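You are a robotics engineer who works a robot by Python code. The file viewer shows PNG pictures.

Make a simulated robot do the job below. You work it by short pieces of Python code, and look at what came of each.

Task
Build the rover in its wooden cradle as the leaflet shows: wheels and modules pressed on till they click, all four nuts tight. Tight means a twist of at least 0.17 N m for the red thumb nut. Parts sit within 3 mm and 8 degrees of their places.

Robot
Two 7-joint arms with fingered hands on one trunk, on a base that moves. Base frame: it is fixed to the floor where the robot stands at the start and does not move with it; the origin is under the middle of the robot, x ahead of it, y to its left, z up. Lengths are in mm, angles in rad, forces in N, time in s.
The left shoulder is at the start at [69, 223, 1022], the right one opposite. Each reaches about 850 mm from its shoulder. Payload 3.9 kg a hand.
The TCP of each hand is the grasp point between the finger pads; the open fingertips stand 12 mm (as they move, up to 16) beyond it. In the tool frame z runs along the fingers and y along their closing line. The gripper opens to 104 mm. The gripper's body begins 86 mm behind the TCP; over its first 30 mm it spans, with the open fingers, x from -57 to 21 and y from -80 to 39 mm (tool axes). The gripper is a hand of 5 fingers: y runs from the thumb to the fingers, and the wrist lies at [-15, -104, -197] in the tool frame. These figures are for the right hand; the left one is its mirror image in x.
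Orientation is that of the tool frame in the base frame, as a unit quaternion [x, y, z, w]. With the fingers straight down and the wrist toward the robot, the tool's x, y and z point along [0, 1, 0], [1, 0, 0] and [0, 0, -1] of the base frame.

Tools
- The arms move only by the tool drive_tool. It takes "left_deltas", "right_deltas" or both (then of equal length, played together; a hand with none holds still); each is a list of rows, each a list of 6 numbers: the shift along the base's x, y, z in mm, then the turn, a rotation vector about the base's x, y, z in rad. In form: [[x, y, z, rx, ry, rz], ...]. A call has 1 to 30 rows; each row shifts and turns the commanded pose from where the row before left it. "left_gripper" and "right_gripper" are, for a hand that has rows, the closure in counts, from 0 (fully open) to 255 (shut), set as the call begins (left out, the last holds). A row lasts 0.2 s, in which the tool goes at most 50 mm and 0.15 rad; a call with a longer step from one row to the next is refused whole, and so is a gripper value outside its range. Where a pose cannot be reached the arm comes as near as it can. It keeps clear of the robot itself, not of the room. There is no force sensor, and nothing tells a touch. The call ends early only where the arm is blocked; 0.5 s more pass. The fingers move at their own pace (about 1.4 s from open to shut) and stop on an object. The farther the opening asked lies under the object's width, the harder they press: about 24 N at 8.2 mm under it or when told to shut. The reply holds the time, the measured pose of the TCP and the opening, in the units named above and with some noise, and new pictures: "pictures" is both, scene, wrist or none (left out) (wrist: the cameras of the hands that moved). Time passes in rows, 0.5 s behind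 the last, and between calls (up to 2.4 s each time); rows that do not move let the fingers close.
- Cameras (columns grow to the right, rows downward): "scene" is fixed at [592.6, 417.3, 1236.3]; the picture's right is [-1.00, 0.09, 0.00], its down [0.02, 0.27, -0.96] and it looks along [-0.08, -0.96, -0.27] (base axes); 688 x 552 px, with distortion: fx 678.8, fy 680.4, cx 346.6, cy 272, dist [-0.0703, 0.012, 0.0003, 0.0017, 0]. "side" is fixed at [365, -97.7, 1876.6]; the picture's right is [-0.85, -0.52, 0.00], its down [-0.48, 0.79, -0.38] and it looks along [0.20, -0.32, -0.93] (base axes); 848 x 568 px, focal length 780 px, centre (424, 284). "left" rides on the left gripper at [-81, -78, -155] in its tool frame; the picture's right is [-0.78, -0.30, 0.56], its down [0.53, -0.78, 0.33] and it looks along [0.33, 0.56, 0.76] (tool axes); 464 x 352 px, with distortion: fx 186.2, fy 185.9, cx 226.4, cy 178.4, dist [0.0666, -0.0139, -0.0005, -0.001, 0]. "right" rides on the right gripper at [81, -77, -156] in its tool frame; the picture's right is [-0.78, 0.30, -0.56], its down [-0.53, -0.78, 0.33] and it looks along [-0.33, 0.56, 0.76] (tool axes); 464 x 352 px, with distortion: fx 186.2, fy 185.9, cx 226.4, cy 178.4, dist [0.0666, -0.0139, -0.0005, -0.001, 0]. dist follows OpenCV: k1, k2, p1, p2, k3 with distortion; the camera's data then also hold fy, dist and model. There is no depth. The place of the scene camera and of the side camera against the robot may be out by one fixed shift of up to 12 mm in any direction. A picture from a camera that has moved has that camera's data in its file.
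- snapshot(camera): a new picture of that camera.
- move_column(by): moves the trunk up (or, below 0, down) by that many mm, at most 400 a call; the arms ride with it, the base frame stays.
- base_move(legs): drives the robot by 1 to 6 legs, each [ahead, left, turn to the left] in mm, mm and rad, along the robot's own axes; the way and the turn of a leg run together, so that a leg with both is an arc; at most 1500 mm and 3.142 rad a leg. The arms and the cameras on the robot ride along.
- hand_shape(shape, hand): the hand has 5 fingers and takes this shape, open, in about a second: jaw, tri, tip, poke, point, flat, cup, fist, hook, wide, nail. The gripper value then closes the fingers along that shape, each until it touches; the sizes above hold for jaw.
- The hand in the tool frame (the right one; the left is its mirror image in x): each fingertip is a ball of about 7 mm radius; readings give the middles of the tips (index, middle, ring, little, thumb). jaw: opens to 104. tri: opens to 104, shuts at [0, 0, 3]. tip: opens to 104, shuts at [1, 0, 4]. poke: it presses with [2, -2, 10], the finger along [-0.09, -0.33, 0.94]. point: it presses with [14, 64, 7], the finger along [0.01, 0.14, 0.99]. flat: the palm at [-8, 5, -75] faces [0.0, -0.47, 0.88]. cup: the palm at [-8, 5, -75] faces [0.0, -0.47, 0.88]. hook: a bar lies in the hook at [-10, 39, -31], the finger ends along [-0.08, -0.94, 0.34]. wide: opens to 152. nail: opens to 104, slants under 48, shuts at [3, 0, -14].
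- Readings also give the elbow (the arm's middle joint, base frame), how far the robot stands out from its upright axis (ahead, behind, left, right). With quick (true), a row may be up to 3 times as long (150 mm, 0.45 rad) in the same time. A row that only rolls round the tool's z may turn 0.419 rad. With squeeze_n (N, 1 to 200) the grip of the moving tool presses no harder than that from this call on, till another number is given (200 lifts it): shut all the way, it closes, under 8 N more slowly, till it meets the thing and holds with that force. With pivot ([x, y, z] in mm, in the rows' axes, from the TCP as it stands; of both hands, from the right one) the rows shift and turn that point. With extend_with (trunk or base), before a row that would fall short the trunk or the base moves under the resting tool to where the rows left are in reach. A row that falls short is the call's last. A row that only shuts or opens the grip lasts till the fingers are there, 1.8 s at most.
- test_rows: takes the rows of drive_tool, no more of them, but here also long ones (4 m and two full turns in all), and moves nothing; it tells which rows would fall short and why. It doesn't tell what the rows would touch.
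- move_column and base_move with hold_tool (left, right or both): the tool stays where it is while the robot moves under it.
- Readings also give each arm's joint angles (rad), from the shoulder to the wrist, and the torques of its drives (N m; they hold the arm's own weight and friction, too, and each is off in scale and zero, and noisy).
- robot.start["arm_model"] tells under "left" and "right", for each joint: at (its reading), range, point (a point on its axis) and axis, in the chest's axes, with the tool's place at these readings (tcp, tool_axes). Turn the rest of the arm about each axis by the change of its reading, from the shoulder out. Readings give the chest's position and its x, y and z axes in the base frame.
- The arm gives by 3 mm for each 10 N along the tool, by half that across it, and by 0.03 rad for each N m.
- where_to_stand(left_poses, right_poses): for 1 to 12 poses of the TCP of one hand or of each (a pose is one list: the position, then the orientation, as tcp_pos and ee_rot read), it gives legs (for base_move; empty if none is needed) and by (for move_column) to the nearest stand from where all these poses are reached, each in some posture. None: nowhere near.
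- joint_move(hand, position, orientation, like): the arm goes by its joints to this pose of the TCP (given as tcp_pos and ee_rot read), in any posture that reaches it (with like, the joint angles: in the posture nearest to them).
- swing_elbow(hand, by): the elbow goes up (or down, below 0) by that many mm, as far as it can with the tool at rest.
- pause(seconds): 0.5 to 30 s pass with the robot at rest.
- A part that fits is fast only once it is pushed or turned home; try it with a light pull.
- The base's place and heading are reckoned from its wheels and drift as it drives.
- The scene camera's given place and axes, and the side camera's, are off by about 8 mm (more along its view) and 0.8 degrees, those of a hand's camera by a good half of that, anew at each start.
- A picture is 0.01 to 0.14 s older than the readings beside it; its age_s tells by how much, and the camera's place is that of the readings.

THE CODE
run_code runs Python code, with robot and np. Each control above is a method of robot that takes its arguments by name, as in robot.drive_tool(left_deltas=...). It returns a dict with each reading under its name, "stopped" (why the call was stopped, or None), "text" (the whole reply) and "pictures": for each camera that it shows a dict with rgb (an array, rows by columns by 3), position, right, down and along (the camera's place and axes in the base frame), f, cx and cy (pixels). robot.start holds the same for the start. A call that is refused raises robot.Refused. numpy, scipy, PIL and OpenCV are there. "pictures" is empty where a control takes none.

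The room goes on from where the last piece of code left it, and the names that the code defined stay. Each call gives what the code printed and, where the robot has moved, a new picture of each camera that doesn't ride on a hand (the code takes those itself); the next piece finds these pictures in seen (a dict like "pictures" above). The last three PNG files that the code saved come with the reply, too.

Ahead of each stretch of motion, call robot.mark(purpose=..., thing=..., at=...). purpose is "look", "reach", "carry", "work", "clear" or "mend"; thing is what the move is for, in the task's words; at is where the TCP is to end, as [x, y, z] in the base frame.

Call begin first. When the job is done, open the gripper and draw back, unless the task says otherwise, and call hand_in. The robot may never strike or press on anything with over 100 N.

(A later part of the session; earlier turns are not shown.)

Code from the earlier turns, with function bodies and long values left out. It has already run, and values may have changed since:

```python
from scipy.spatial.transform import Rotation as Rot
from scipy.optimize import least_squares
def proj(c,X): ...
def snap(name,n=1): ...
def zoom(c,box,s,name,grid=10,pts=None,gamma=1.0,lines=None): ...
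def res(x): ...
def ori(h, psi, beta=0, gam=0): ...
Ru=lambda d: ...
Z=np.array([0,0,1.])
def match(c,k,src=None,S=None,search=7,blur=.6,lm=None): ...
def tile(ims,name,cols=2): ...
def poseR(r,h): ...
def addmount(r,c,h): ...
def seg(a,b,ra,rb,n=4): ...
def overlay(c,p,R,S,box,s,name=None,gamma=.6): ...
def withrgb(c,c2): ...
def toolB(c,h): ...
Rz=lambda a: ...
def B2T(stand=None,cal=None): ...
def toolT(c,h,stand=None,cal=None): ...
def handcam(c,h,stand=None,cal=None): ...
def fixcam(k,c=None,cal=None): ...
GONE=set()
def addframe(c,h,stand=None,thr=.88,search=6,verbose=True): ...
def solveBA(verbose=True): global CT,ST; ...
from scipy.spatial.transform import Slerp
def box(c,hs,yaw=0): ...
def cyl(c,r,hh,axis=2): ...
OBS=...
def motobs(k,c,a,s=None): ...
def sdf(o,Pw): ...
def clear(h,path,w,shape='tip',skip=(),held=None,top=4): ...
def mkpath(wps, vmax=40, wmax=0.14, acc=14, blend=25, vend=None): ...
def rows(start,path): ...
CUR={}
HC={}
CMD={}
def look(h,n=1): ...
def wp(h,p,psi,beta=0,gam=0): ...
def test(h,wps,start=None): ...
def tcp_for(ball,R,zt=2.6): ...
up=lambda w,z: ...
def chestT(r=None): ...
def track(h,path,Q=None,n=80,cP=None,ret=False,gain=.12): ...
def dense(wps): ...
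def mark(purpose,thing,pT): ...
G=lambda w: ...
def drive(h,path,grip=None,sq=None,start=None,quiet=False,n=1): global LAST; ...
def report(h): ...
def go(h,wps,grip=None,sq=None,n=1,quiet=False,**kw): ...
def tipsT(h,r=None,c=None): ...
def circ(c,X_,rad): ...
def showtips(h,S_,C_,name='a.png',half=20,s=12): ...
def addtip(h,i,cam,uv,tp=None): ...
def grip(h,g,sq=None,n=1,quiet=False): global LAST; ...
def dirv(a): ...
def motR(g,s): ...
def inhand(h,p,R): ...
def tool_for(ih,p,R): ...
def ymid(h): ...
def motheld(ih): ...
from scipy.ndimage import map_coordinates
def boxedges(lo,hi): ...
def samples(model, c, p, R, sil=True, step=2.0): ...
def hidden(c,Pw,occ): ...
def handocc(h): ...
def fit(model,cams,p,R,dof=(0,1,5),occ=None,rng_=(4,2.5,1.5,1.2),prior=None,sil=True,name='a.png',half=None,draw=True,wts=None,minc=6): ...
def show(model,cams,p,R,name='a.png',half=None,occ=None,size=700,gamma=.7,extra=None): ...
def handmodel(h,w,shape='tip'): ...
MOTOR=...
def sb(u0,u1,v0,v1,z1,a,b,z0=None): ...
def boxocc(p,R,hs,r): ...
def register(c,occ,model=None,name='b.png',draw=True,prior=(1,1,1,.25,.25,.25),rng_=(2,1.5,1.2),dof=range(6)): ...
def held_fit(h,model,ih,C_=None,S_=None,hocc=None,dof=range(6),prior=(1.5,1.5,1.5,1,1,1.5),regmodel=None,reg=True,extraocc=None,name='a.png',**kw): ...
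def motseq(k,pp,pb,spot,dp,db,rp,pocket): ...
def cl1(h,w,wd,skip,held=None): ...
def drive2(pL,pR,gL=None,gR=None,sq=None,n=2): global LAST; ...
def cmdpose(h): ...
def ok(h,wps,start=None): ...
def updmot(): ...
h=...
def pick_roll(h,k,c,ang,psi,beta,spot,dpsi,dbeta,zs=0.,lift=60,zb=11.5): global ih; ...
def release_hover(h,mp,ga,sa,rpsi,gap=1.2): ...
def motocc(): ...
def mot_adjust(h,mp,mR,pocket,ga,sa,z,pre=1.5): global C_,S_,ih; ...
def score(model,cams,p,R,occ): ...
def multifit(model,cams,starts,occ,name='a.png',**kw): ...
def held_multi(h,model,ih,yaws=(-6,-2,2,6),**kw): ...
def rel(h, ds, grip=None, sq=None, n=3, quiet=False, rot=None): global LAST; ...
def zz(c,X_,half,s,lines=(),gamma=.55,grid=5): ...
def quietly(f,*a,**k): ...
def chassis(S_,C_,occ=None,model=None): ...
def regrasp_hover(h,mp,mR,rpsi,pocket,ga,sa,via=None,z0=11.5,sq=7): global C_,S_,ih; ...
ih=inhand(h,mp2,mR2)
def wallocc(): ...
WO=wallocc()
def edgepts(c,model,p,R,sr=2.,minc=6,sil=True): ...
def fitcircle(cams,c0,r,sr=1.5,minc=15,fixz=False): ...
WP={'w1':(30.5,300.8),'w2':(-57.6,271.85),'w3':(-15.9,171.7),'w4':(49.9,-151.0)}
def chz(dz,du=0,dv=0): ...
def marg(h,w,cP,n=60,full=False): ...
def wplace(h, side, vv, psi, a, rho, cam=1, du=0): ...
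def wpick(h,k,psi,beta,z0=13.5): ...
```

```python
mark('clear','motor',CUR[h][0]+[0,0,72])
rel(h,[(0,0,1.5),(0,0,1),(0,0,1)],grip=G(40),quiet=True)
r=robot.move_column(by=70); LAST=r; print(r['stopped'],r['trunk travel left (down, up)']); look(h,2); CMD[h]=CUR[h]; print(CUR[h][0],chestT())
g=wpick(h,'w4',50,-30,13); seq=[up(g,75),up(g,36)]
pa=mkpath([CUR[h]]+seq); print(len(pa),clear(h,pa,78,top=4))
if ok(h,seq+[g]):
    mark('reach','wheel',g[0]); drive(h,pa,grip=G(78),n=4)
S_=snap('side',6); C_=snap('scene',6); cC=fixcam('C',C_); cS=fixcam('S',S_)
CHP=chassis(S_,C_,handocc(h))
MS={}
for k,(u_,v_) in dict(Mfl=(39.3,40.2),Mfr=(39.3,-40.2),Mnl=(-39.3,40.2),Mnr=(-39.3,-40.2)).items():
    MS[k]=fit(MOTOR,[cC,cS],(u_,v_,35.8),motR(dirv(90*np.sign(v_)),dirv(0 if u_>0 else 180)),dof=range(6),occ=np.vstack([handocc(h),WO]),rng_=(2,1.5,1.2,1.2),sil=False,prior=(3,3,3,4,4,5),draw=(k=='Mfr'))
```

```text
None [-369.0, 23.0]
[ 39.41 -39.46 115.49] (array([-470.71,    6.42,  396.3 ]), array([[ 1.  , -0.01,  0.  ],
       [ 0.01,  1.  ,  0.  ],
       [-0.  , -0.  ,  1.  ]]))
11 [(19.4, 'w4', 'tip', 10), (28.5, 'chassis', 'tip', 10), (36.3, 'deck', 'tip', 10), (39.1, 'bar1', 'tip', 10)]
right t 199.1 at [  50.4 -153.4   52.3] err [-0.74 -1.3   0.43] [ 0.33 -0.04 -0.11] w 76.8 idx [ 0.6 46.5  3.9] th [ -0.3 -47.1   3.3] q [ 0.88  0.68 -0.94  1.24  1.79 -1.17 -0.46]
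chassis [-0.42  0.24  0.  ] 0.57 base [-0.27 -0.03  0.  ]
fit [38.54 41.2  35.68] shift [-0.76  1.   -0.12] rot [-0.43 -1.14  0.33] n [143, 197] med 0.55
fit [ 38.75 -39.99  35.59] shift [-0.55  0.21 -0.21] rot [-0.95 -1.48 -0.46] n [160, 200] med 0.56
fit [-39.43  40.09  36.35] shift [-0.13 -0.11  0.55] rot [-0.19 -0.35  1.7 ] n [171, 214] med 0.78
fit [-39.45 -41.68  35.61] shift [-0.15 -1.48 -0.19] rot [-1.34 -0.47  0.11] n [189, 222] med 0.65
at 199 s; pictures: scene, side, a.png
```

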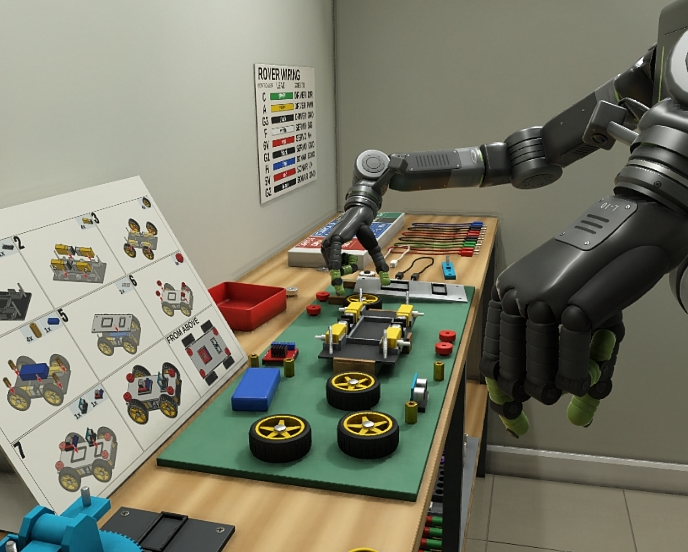

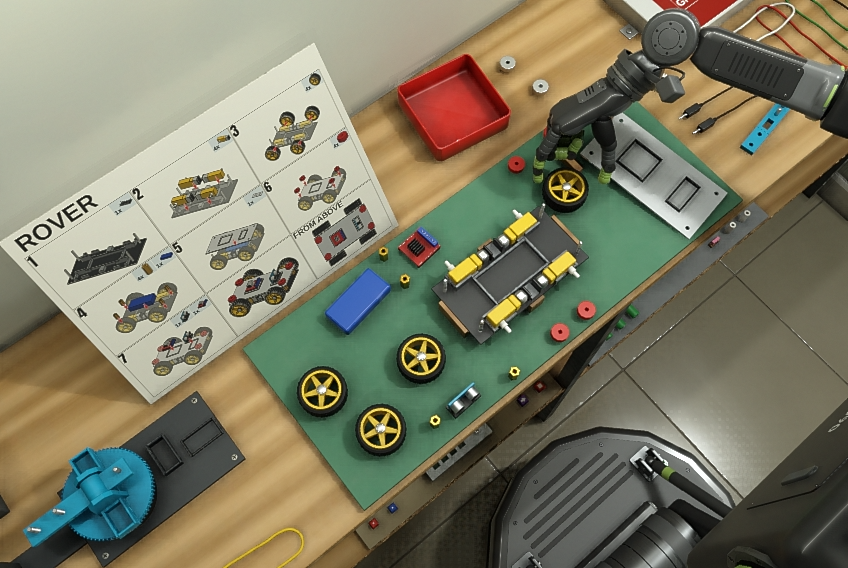

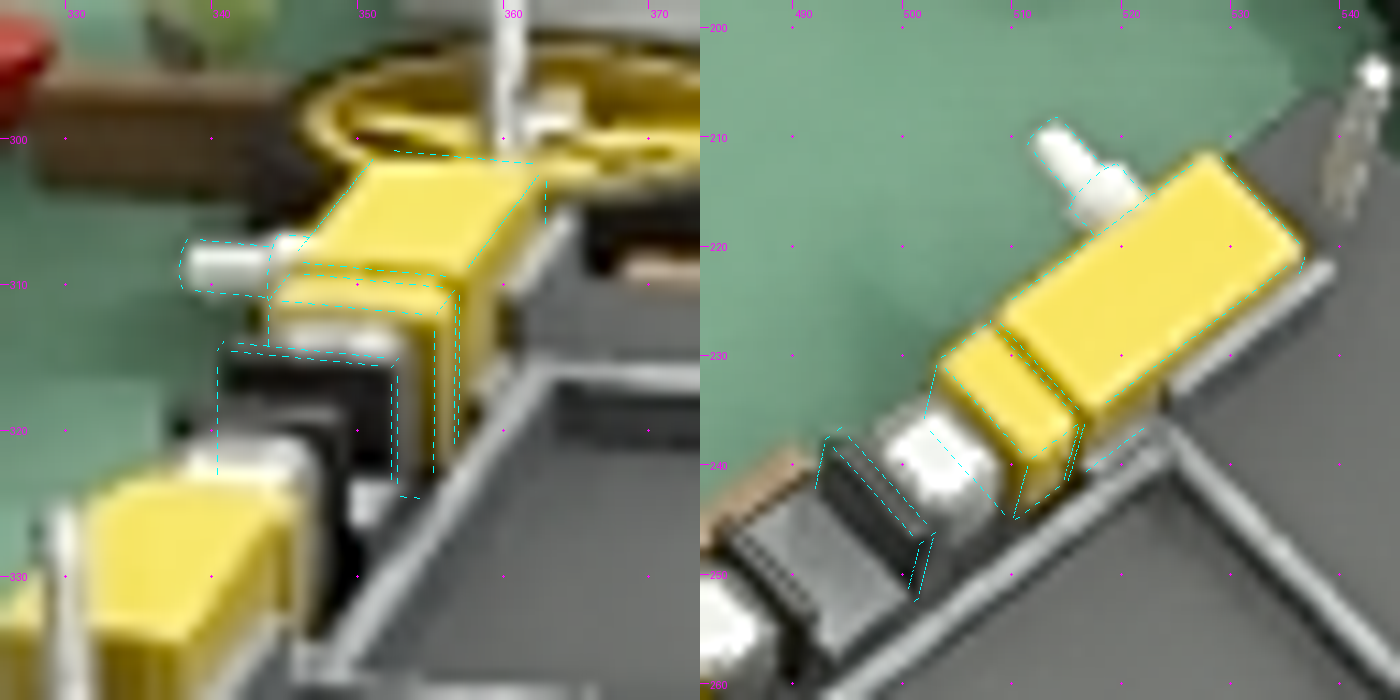

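```python
SHAFT=[('c',(0,0,0),(0,0,1),2.7,-10,0),('c',(0,0,0),(0,0,1),4.1,-18,-10)]
def shaft(k,cams,occ=None,draw=False):
    p,R=MS[k]; tip=p+R@[21.3,0,27.5]
    oc=np.vstack([boxocc(p,R,(32,10.5,8.5),4)]+([occ] if occ is not None else []))
    return quietly(fit,SHAFT,cams,tip,R,dof=(0,1,2),occ=oc,rng_=(1.5,1.2,1.2),sil=True,draw=False)
SH={k:shaft(k,[cC,cS]) for k in MS}
for k in MS: print(k,SH[k][0].round(2),(MS[k][0]+MS[k][1]@[21.3,0,27.5]).round(2),MS[k][1][:,2].round(3))
ims=[]
for k in ('Mnr','Mnl'):
    for c in (cC,cS):
        pts,tan=samples(SHAFT,c,*SH[k],True,1.); Pw=SH[k][0]+pts@SH[k][1].T
        ims.append(zz(c,SH[k][0]-7*SH[k][1][:,2],13,26,[np.array([a_-.25*SH[k][1]@t,a_+.25*SH[k][1]@t]) for a_,t in zip(Pw,tan)],gamma=1))
tile(ims,'b.png')
RIM=[('c',(0,0,0),(0,0,1),25.77,13.1,13.1),('c',(0,0,0),(0,0,1),22.55,13.1,13.1)]
WHEEL=[('c',(0,0,0),(0,0,1),32.3,-10.8,10.8)]+RIM
cH=handcam(HC[h],h)
pw,Rw=fit(RIM,[cC,cS],(*WP['w4'],13.3),np.eye(3),dof=(0,1,2),occ=handocc(h),rng_=(1.5,1.2,1.2),draw=False)
ph,_=fit(RIM,[cH],pw,np.eye(3),dof=(0,1,2),occ=handocc(h),rng_=(2,1.5,1.2),draw=False)
show(WHEEL,[cH,cC,cS],pw,Rw,occ=handocc(h))
```

```text
Mfl [65.87 62.48 36.  ] [65.91 62.66 36.07] [1.   0.01 0.02]
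Mfr [ 65.35 -61.5   37.18] [ 66.06 -61.5   36.65] [ 1.   -0.01  0.03]
Mnl [-66.67  60.51  36.41] [-67.55  60.56  36.11] [-1.   -0.03 -0.01]
Mnr [-66.09 -63.32  36.46] [-66.91 -63.03  35.88] [-1.   -0.   -0.01]
fit [  49.82 -150.54   14.53] shift [-0.08  0.46  1.23] rot [0. 0. 0.] n [129, 150] med 0.34
fit [  48.92 -151.02   17.36] shift [-0.9  -0.48  2.83] rot [0. 0. 0.] n [117] med 0.65
at 199 s; pictures: b.png, a.png
```

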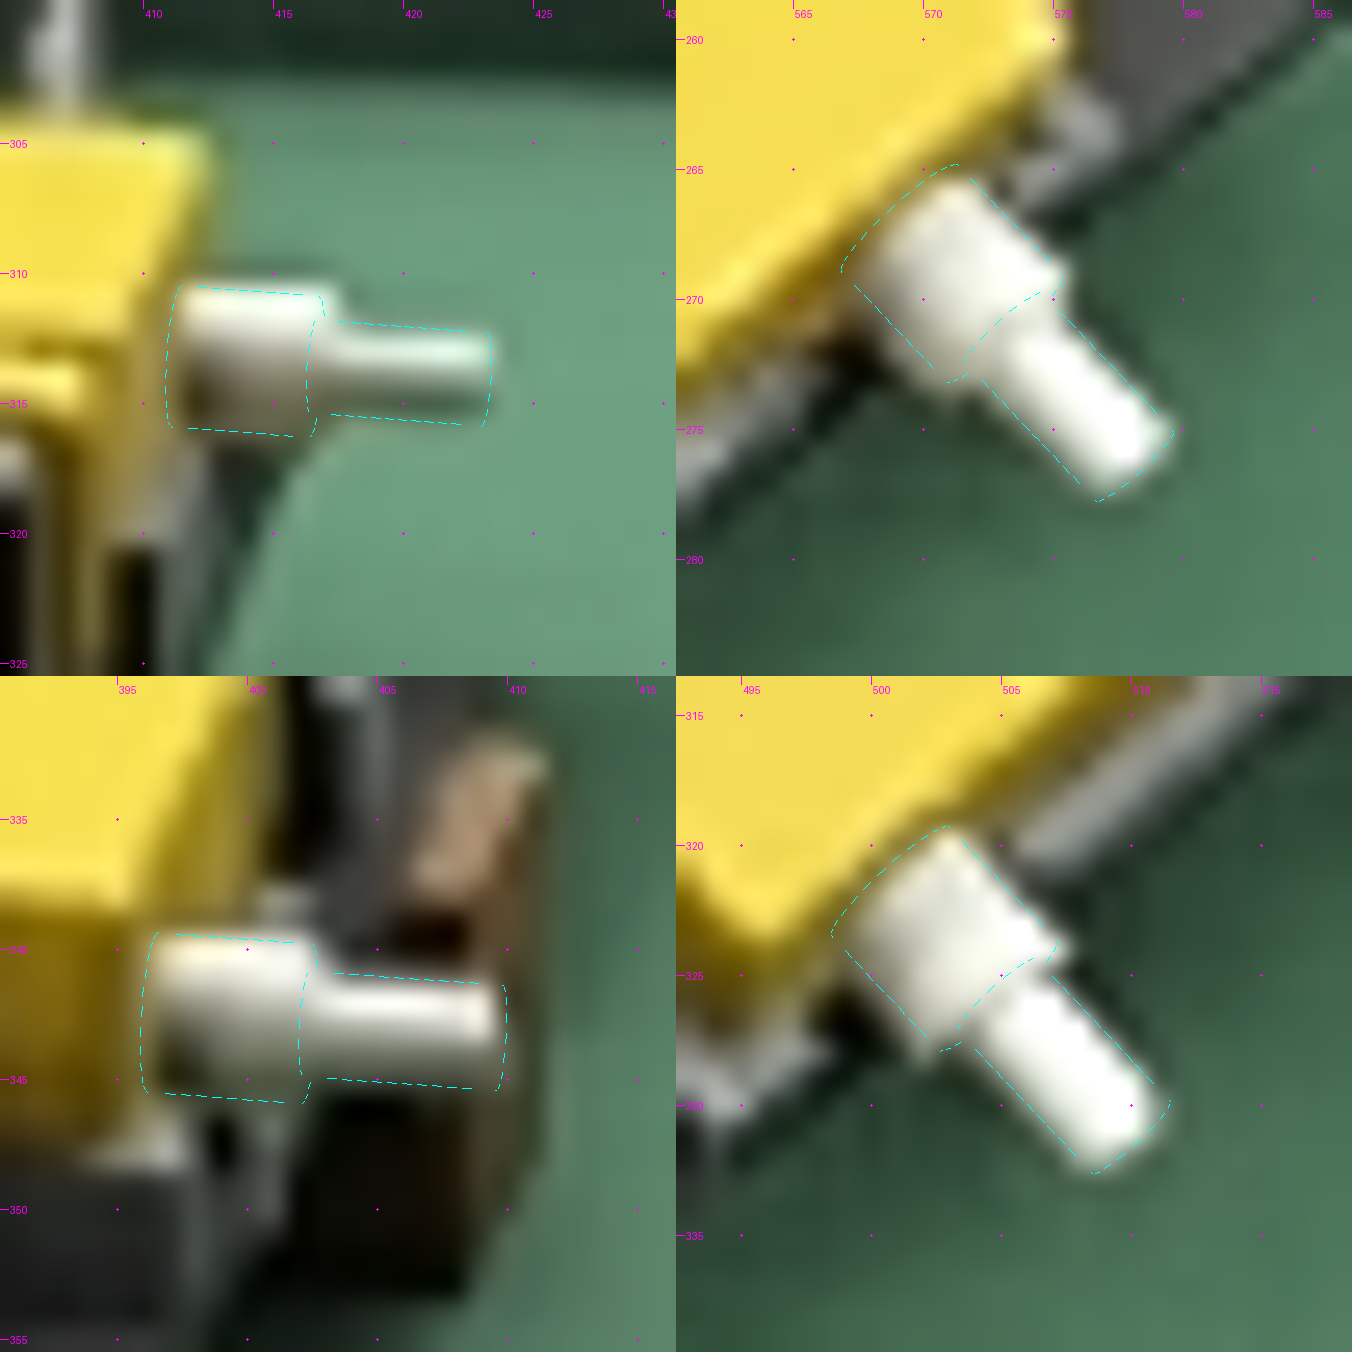

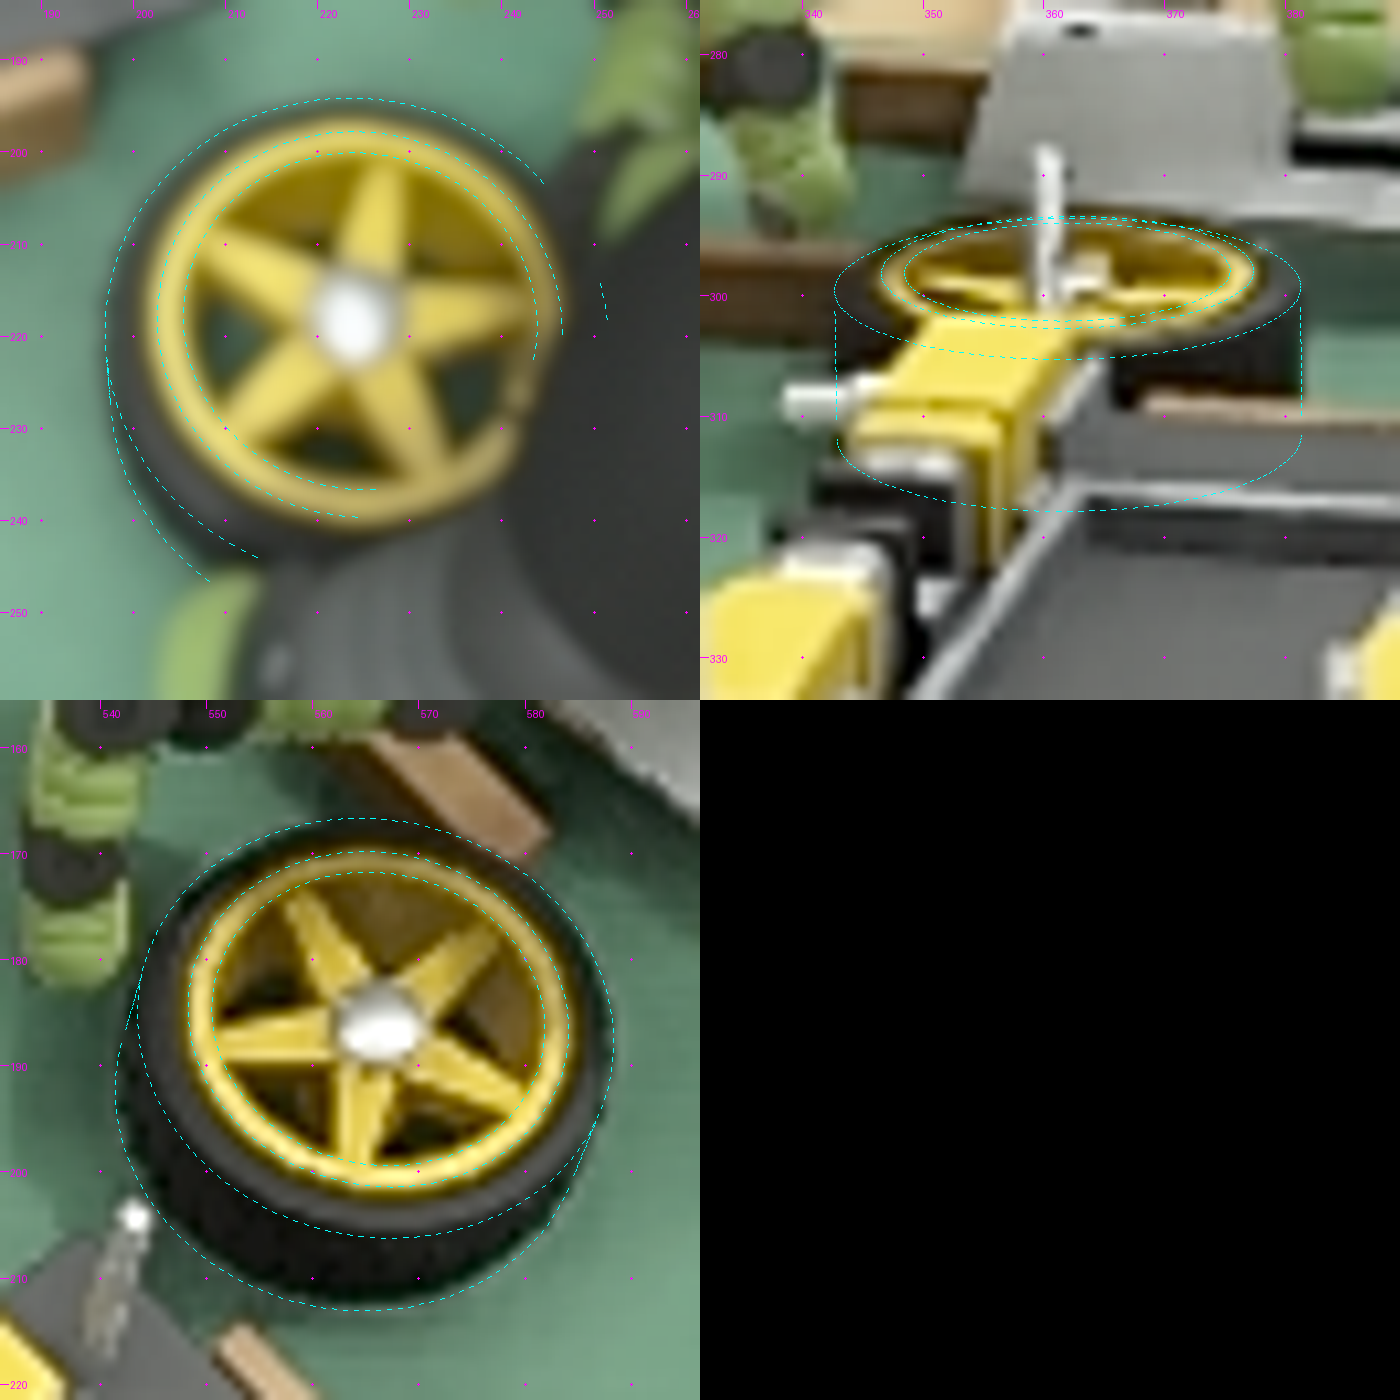

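```python
def ringedges(c,p,R,r,zl,sr,occ,sign=1,minc=10,n=72,chan=(.5,.5,0)):
    t=np.linspace(0,2*np.pi,n,endpoint=False); pts=np.c_[r*np.cos(t),r*np.sin(t),np.full(n,zl)]; tan=np.c_[-np.sin(t),np.cos(t),0*t]
    Pw=p+pts@R.T; k=~hidden(c,Pw,occ); pts,tan,Pw=pts[k],tan[k],Pw[k]
    if not len(pts): return pts,np.zeros((0,2)),np.zeros((0,2)),np.zeros(0)
    uv=proj(c,Pw); tt_=proj(c,Pw+.1*tan@R.T)-uv; tt_/=np.linalg.norm(tt_,axis=1)[:,None]+1e-9; nn=np.c_[-tt_[:,1],tt_[:,0]]
    nn*=np.sign(((uv-proj(c,p+R@[0,0,zl]))*nn).sum(1))[:,None]
    s=np.arange(-sr-.5,sr+.51,.25); im=c['rgb'].astype(float)@np.array(chan); I=0
    for o_ in (-.6,0,.6):
        Q=uv[:,None]+nn[:,None]*s[None,:,None]+tt_[:,None]*o_; I=I+map_coordinates(im,[Q[...,1],Q[...,0]],order=1,mode='nearest')/3
    g=sign*(I[:,:-4]-I[:,4:]); sm=s[2:-2]; j=(g*np.exp(-.5*(sm/(1.5*sr))**2)).argmax(1); gm=g[np.arange(len(g)),j]
    wv=np.maximum(g-.5*gm[:,None],0)*(np.abs(sm[None]-sm[j][:,None])<1.6); off=(wv*sm).sum(1)/(wv.sum(1)+1e-9)
    k=(gm>minc)&(j>0)&(j<len(sm)-1); return pts[k],uv[k]+nn[k]*off[k,None],nn[k],np.minimum(gm[k]/25,1)
def ringfit(cams,p,R,occ=None,dof=(0,1,2,3,4,5),prior=(3,3,3,4,4,4),rng_=(3,2,1.5,1.5),rings=((25.77,13.1,1),),wts=None,quiet=False):
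    p=np.array(p,float); R=R.copy(); p0,R0_=p.copy(),R.copy(); dof=list(dof); nb=len(cams)
    for sr in rng_:
        D=[(ci,ringedges(c,p,R,r,zl,sr,occ,sg)) for ci,c in enumerate(cams) for r,zl,sg in rings if (c['position']-p-R@[0,0,zl])@R[:,2]*np.sign(zl or 1)>0]
        def upd(x):
            f=np.zeros(6); f[dof]=x[:len(dof)]; return p+f[:3],Rot.from_rotvec(f[3:]/50).as_matrix()@R
        def res(x):
            pp,RR=upd(x); bb=x[len(dof):]; r=[(((proj(cams[ci],pp+d[0]@RR.T)-d[1])*d[2]).sum(1)+bb[ci])*d[3]/.3*(wts[ci] if wts else 1) for ci,d in D if len(d[0])]
            e=np.r_[pp-p0,np.degrees(Rot.from_matrix(RR@R0_.T).as_rotvec())]; return np.concatenate(r+[e/np.array(prior)*2,bb/.15])
        s_=least_squares(res,np.zeros(len(dof)+nb),loss='cauchy'); p,R=upd(s_.x)
    if not quiet: print('ring',p.round(2),'shift',(p-p0).round(2),'axis',R[:,2].round(3),'n',[(ci,len(d[0])) for ci,d in D],'med',np.median(np.abs(s_.fun)).round(2),'bias',s_.x[len(dof):].round(2))
    return p,R
pw,_=ringfit([cS,cC],(*WP['w4'],13.3),np.eye(3),handocc(h),dof=(0,1,2))
ringfit([cS],(*WP['w4'],13.3),np.eye(3),handocc(h),dof=(0,1))
ph,_=ringfit([cH],(*WP['w4'],13.3),np.eye(3),handocc(h),dof=(0,1))
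ringfit([cH],(*WP['w4'],13.3),np.eye(3),handocc(h),dof=(0,1,2))
hc=register(cH,np.vstack([handocc(h),motocc()]),draw=True)
```

```text
ring [  50.04 -151.01   13.56] shift [ 0.14 -0.01  0.26] axis [0. 0. 1.] n [(0, 72), (1, 63)] med 0.29 bias [0.06 0.08]
ring [  50.1  -151.14   13.3 ] shift [ 0.2  -0.14  0.  ] axis [0. 0. 1.] n [(0, 72)] med 0.21 bias [0.07]
ring [  49.85 -149.68   13.3 ] shift [-0.05  1.32  0.  ] axis [0. 0. 1.] n [(0, 56)] med 0.12 bias [0.59]
ring [  49.73 -149.86   13.83] shift [-0.17  1.14  0.53] axis [0. 0. 1.] n [(0, 56)] med 0.12 bias [0.55]
fit [-0.51  0.68  2.17] shift [-0.51  0.68  2.17] rot [ 0.77 -0.85  0.35] n [612] med 0.77
at 199 s; pictures: b.png
```

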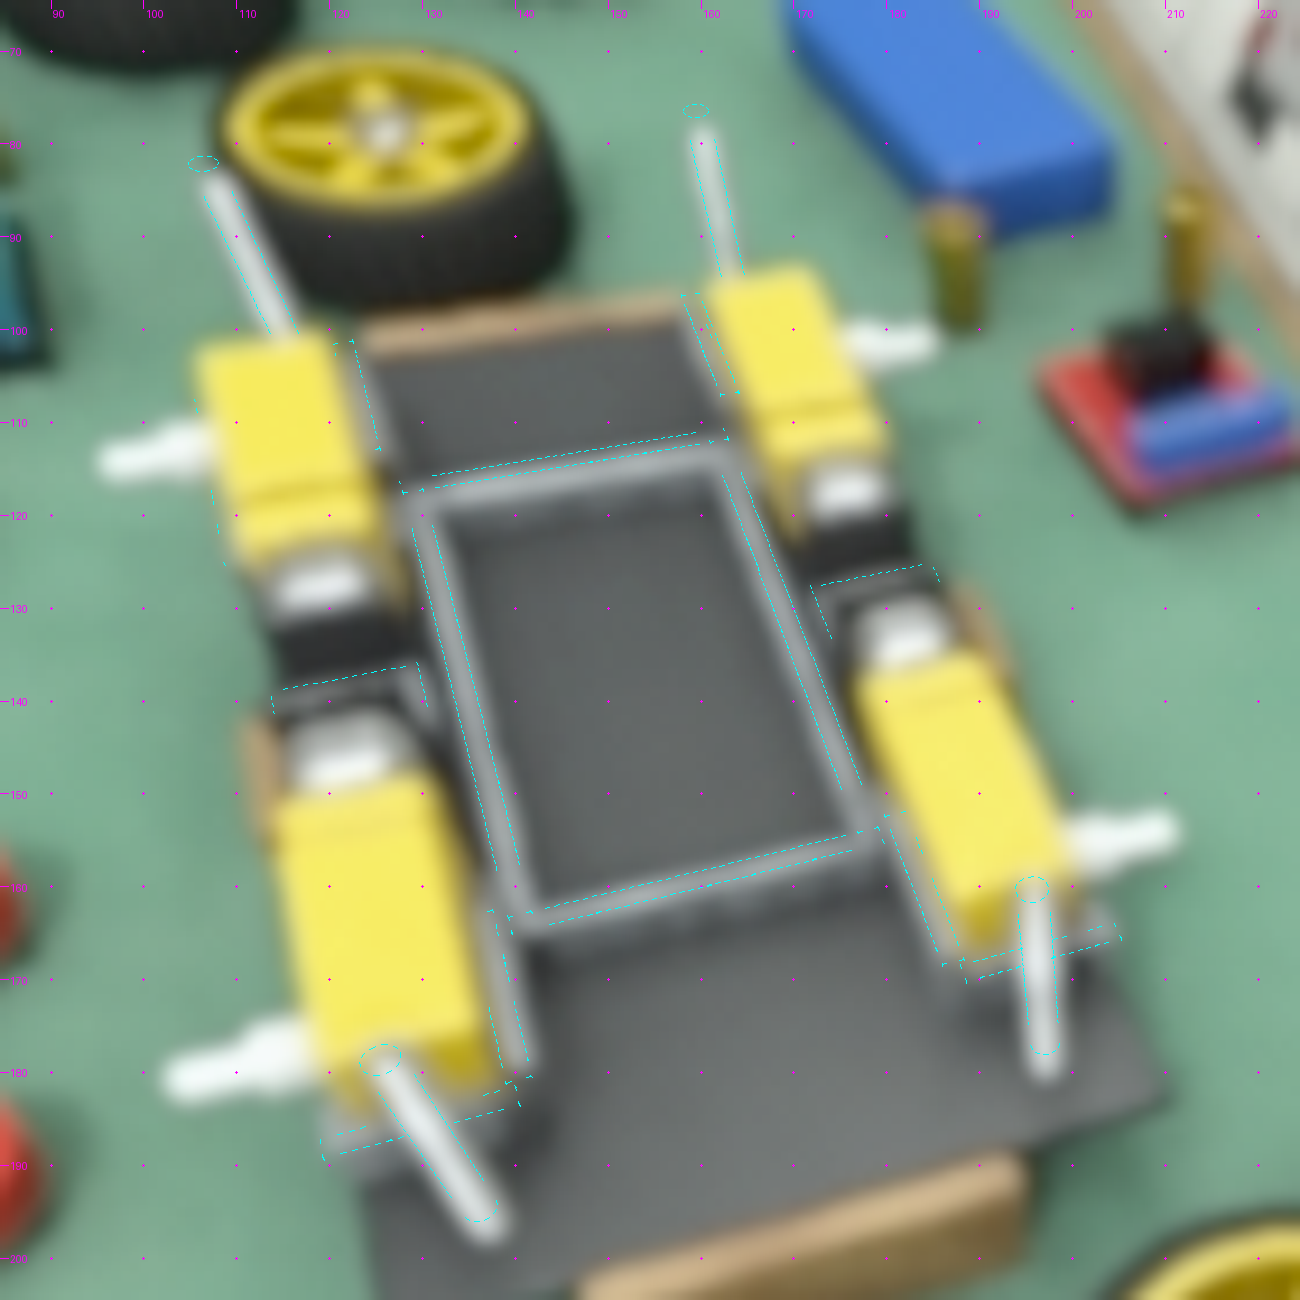

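```python
def Rv(d): return Rot.from_euler('y',d,degrees=True).as_matrix()
def wheelheld(ih): 
    t=np.linspace(0,6.283,16,endpoint=False); return np.array([np.r_[ih[0]+ih[1]@[27.4*np.cos(x),27.4*np.sin(x),z_],5] for x in t for z_ in (-8,8)])
def wheel_pick(h,k,c,psi,beta,z0=13.1,sq=20):
    global ih
    g=tcp_for((*c,z0),ori(h,psi,beta),3.3); go(h,[g],acc=10); grip(h,255,sq=sq,n=3); OBS.pop(k,None); GONE.add(k) if isinstance(GONE,set) else GONE.append(k)
    ih=inhand(h,(*c,13.1),np.eye(3)); ih[0][1]=ymid(h); print('ih',ih[0].round(2))
    p,R=ringfit([handcam(HC[h],h)],CUR[h][0]+CUR[h][1]@ih[0],np.eye(3),handocc(h),prior=(2,2,1,1,1,1)); print('ih cam',inhand(h,p,R)[0].round(2))
def wheel_meas(h,ih,draw=True,n=5,extra=None):
    global S_,C_,cS,cC,cH
    S_=snap('side',n); C_=snap('scene',n); look(h,n); cS=fixcam('S',S_); cC=fixcam('C',C_); cH=handcam(HC[h],h)
    p=CUR[h][0]+CUR[h][1]@ih[0]; R=CUR[h][1]@ih[1]; print('pred',p.round(2),R[:,2].round(3)); oc=handocc(h)
    if extra is not None: oc=np.vstack([oc,extra])
    a_=ringfit([cH],p,R,oc,prior=(2,2,2,3,3,3)); b_=ringfit([cS,cC],*a_,oc,prior=(3,3,3,2,2,2))
    if draw: show(WHEEL,[cH,cC,cS],*b_,occ=oc)
    return a_,b_
wheel_pick(h,'w4',(49.9,-150.3),50,-30)
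Rt=Rv(-6)@Ru(5)@ori(h,90,60); Rw=Rt@ih[1]; print(Rw[:,2])
cen=np.array([-67.9,-63.0,36.3])+13.1*Rw[:,2]; upw=Rv(-6)@Z
hov=tool_for(ih,cen+upw*22+[-1.5,0,0],Rw); fin=tool_for(ih,cen,Rw)
mid=tool_for(ih,(-45,-135,105),Slerp([0,1],Rot.from_matrix([np.eye(3),Rw]))(.7).as_matrix())
seq=[up(CUR[h],55),mid,up(hov,32),hov]; pa=mkpath([CUR[h]]+seq); cl=clear(h,pa[1:],62,held=wheelheld(ih),top=5); print(len(pa),cl)
if cl[0][0]>2 and ok(h,seq+[fin]):
    mark('carry','wheel',fin[0]); drive(h,pa,n=2); wa,wb=wheel_meas(h,ih)
```

```text
right t 200.7 at [  52.6 -150.5   14.7] err [ 1.46  0.85 -1.29] [ 0.23 -0.04 -0.14] w 76.8 idx [ 0.6 46.5  3.9] th [ -0.3 -47.1   3.3] q [ 0.86  0.64 -0.97  1.15  1.8  -1.13 -0.54]
right t 202.3 at [  52.6 -150.6   14.6] err [ 1.42  0.72 -1.32] [ 0.22 -0.02 -0.14] w 55.3 idx [ 0.4 36.3  3.6] th [  0.1 -37.4   3.2] q [ 0.86  0.64 -0.97  1.15  1.8  -1.13 -0.54]
ih [ 1.2  -0.2   2.46]
ring [  50.86 -149.05   13.22] shift [0.13 0.27 0.12] axis [-0. -0.  1.] n [(0, 48)] med 0.12 bias [0.38]
ih cam [1.32 0.09 2.4 ]
[-0.99  0.   -0.11]
18 [(0.7, 'Mnrs', 'held', 15), (9.5, 'n3', 'held', 16), (14.7, 'studD', 'held', 11), (16.9, 'chassis', 'held', 16), (20.1, 'Mnr', 'held', 15)]
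at 202 s; pictures: scene, side
```

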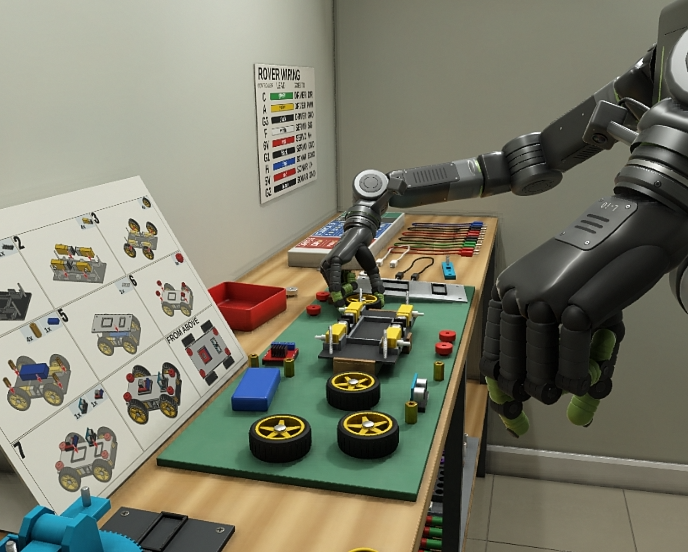

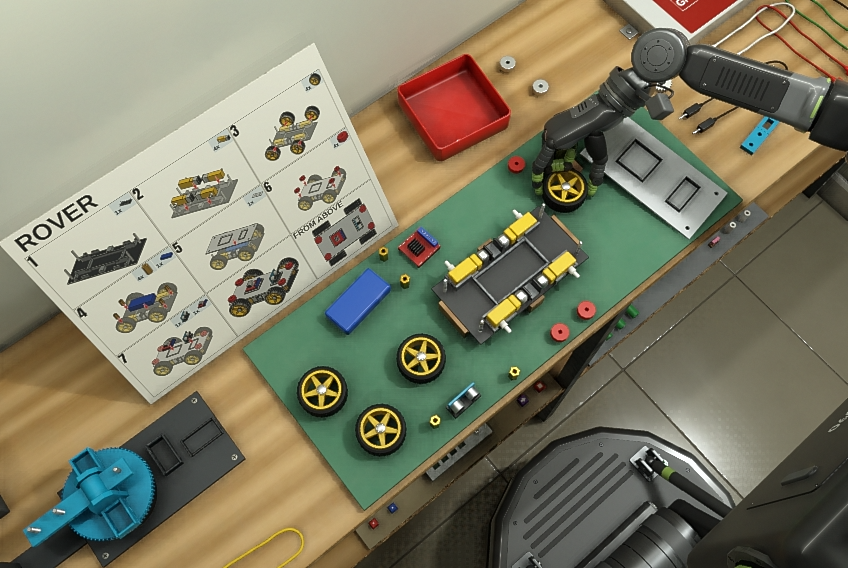

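```python
hov=tool_for(ih,cen+upw*22+[-3.5,0,0],Rw)
seq=[up(CUR[h],55),mid,(hov[0]+[-5,-3,32],hov[1]),hov]; pa=mkpath([CUR[h]]+seq); cl=clear(h,pa[1:],62,held=wheelheld(ih),top=5); print(len(pa),cl)
if cl[0][0]>2 and ok(h,seq+[fin]):
    mark('carry','wheel',fin[0]); drive(h,pa,n=2); wa,wb=wheel_meas(h,ih)
```

```text
18 [(2.8, 'Mnrs', 'held', 16), (9.0, 'n3', 'held', 16), (17.1, 'studD', 'held', 11), (18.9, 'chassis', 'held', 16), (22.1, 'Mnr', 'held', 16)]
right t 207.1 at [-89.9 -62.3  60.5] err [-1.41  0.65  1.61] [-0.07 -0.23 -0.34] w 54.4 idx [ 0.4 36.3  3.6] th [  0.4 -36.    2.4] q [ 0.04  0.8  -0.94  2.26 -0.44 -0.49 -0.28]
pred [-88.13 -62.32  58.4 ] [-0.99  0.01 -0.11]
ring [-88.15 -62.39  57.84] shift [-0.02 -0.07 -0.56] axis [-0.99  0.01 -0.11] n [(0, 37)] med 0.19 bias [0.01]
ring [-86.82 -62.35  59.9 ] shift [1.33 0.05 2.06] axis [-0.99 -0.05 -0.08] n [(0, 14), (1, 28)] med 0.41 bias [0.01 0.32]
at 207 s; pictures: scene, side, a.png
```

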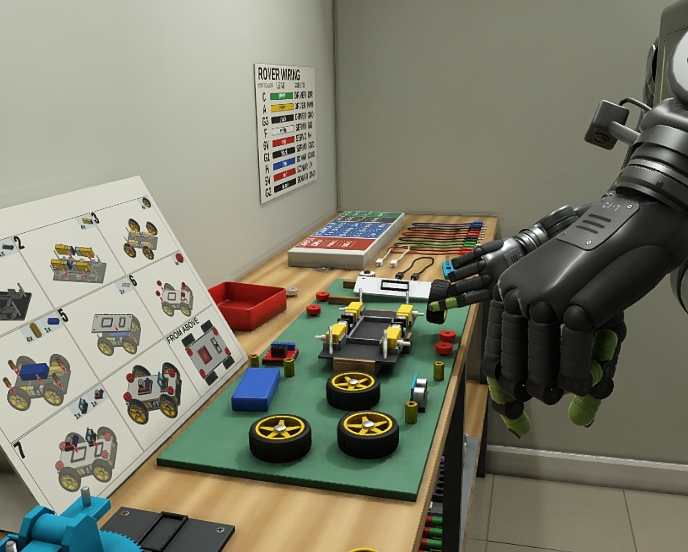

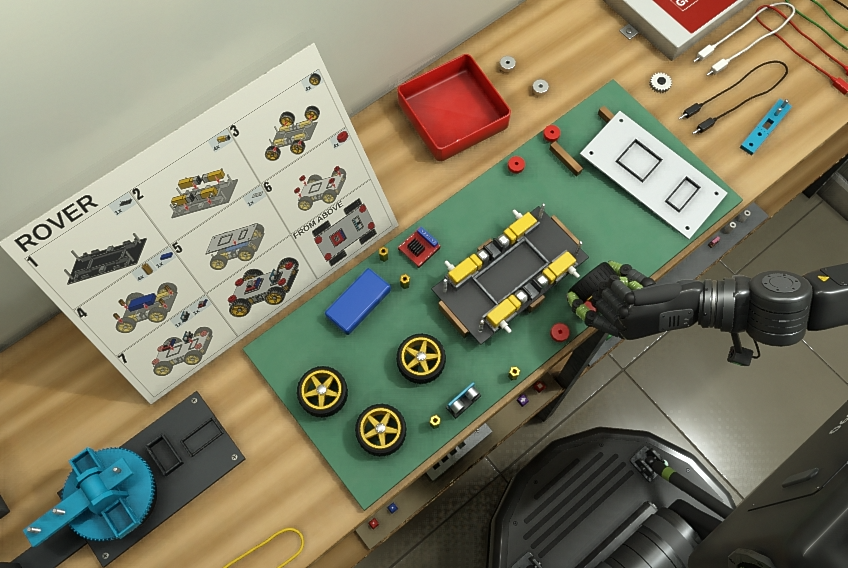

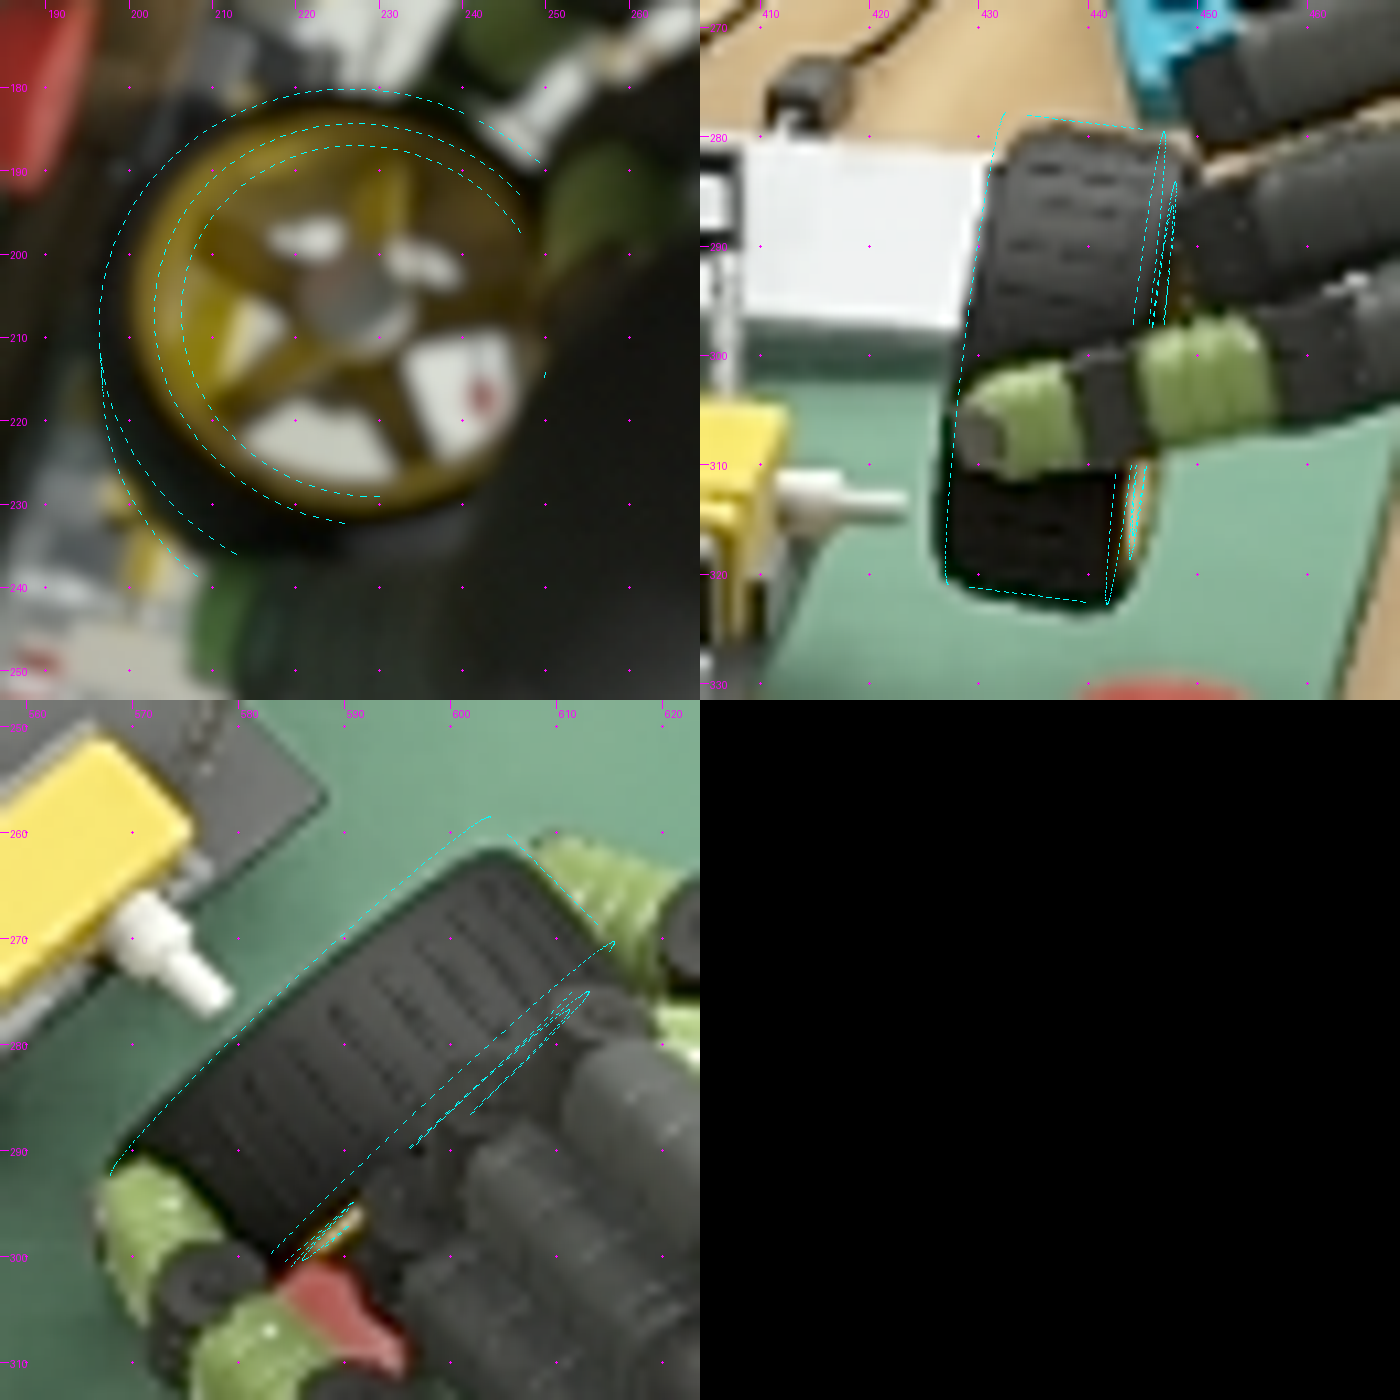

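```python
from scipy.spatial import ConvexHull
def tyre(Rr=32.3,hh=13.1,rc=3.5,n=90):
    t=np.linspace(0,2*np.pi,n,endpoint=False); P_=[]
    for a_ in np.radians([0,30,60,90]):
        for s in (1,-1): P_.append(np.c_[(Rr-rc+rc*np.cos(a_))*np.cos(t),(Rr-rc+rc*np.cos(a_))*np.sin(t),np.full(n,s*(hh-rc+rc*np.sin(a_)))])
    return np.vstack(P_)
TY=tyre()
def hullpts(c,M,p,R,step=1.5):
    uv=proj(c,p+M@R.T); v=ConvexHull(uv).vertices; a_=uv[v]; b_=np.roll(a_,-1,0); L=np.linalg.norm(b_-a_,axis=1); s=np.r_[0,np.cumsum(L)]
    g=np.arange(0,s[-1],step); i=np.searchsorted(s,g,side='right')-1; f=((g-s[i])/L[i])[:,None]
    pts=M[v][i]*(1-f)+np.roll(M[v],-1,0)[i]*f; t=(b_-a_)[i]/L[i][:,None]; n=np.c_[t[:,1],-t[:,0]]
    return pts,a_[i]*(1-f)+b_[i]*f,n,t
def sileedges(c,M,p,R,sr,occ,sign=-1,minc=10,chan=(.3,.6,.1),step=1.5):
    pts,uv,nn,tt_=hullpts(c,M,p,R,step); k=~hidden(c,p+pts@R.T,occ); pts,uv,nn,tt_=pts[k],uv[k],nn[k],tt_[k]
    s=np.arange(-sr-.5,sr+.51,.25); I=0; im=c['rgb'].astype(float)
    for o_ in (-.6,0,.6):
        Q=uv[:,None]+nn[:,None]*s[None,:,None]+tt_[:,None]*o_; I=I+np.stack([map_coordinates(im[:,:,j],[Q[...,1],Q[...,0]],order=1,mode='nearest') for j in range(3)],2)/3
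    d=I[:,:-4]-I[:,4:]; g=np.linalg.norm(d,axis=2)/1.7 if sign==0 else sign*d@np.array(chan)
    sm=s[2:-2]; j=(g*np.exp(-.5*(sm/(1.5*sr))**2)).argmax(1); gm=g[np.arange(len(g)),j]
    wv=np.maximum(g-.5*gm[:,None],0)*(np.abs(sm[None]-sm[j][:,None])<1.6); off=(wv*sm).sum(1)/(wv.sum(1)+1e-9)
    k=(gm>minc)&(j>0)&(j<len(sm)-1); return pts[k],uv[k]+nn[k]*off[k,None],nn[k],np.minimum(gm[k]/25,1)
def silfit(M,cams,p,R,occ=None,dof=range(6),prior=(3,3,3,3,3,3),rng_=(2.5,1.8,1.3,1.3),sign=-1,quiet=False,bprior=.2,chan=(.3,.6,.1),minc=10,step=1.5):
    p=np.array(p,float); R=R.copy(); p0,R0_=p.copy(),R.copy(); dof=list(dof); nb=len(cams)
    for sr in rng_:
        D=[sileedges(c,M,p,R,sr,occ,sign,minc,chan,step) for c in cams]
        def upd(x):
            f=np.zeros(6); f[dof]=x[:len(dof)]; return p+f[:3],Rot.from_rotvec(f[3:]/50).as_matrix()@R
        def res(x):
            pp,RR=upd(x); bb=x[len(dof):]; r=[(((proj(cams[ci],pp+d[0]@RR.T)-d[1])*d[2]).sum(1)+bb[ci])*d[3]/.3 for ci,d in enumerate(D) if len(d[0])]
            e=np.r_[pp-p0,np.degrees(Rot.from_matrix(RR@R0_.T).as_rotvec())]; return np.concatenate(r+[e/np.array(prior)*2,bb/bprior])
        s_=least_squares(res,np.zeros(len(dof)+nb),loss='cauchy'); p,R=upd(s_.x)
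    if not quiet: print('sil',p.round(2),'shift',(p-p0).round(2),'axis',R[:,2].round(3),'n',[len(d[0]) for d in D],'med',np.median(np.abs(s_.fun)).round(2),'bias',s_.x[len(dof):].round(2))
    silfit.D=D; silfit.cost=s_.cost
    return p,R
def silshow(M,cams,p,R,name='a.png',size=700,D=None,extra=(),gamma=.7,pad=8):
    ims=[]
    for i,c in enumerate(cams):
        pts,uv,n,t=hullpts(c,M,p,R,1.); m=(uv.max(0)+uv.min(0))/2; hf=int((uv.max(0)-uv.min(0)).max()/2+pad); x0,y0=int(m[0]-hf),int(m[1]-hf)
        L_=[np.array([a_-.25*b_,a_+.25*b_]) for a_,b_ in zip(uv,t)]+[proj(c,e) for e in extra]
        if D is not None and i<len(D): L_+=[np.array([a_-.4*b_,a_+.4*b_]) for a_,b_ in zip(D[i][1],D[i][2])]
        ims.append(zoom(c,(x0,y0,x0+2*hf,y0+2*hf),size/(2*hf),None,grid=10,gamma=gamma,lines=L_))
    tile(ims,name,cols=2 if len(ims)>1 else 1)
def fingerocc(h,grow=-1.):
    o=handocc(h).copy(); o[:,3]+=grow; return o
oc=fingerocc(h)
for Rr in (32.,32.4):
  for hh in (12.8,13.2):
    for rc in (3,4.5):
        M=tyre(Rr,hh,rc); quietly(silfit,M,[cS,cC],*wa,oc,bprior=.01); c1=silfit.cost; quietly(silfit,M,[cS,cC],(*WP['w1'],13.15),np.eye(3),dof=(0,1),bprior=.01); print(Rr,hh,rc,round(c1,1),round(silfit.cost,1))
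wb=silfit(TY,[cS,cC],*wa,oc); silshow(TY,[cS,cC],*wb,D=silfit.D)
```

```text
32.0 12.8 3 27.2 70.8
32.0 12.8 4.5 21.1 48.2
32.0 13.2 3 31.8 85.6
32.0 13.2 4.5 26.0 59.9
32.4 12.8 3 24.6 72.8
32.4 12.8 4.5 22.4 47.4
32.4 13.2 3 29.2 82.2
32.4 13.2 4.5 22.1 53.3
sil [-88.87 -62.34  58.47] shift [-0.72  0.05  0.62] axis [-0.99  0.01 -0.12] n [52, 61] med 0.41 bias [-0.    0.07]
at 207 s; pictures: a.png
```

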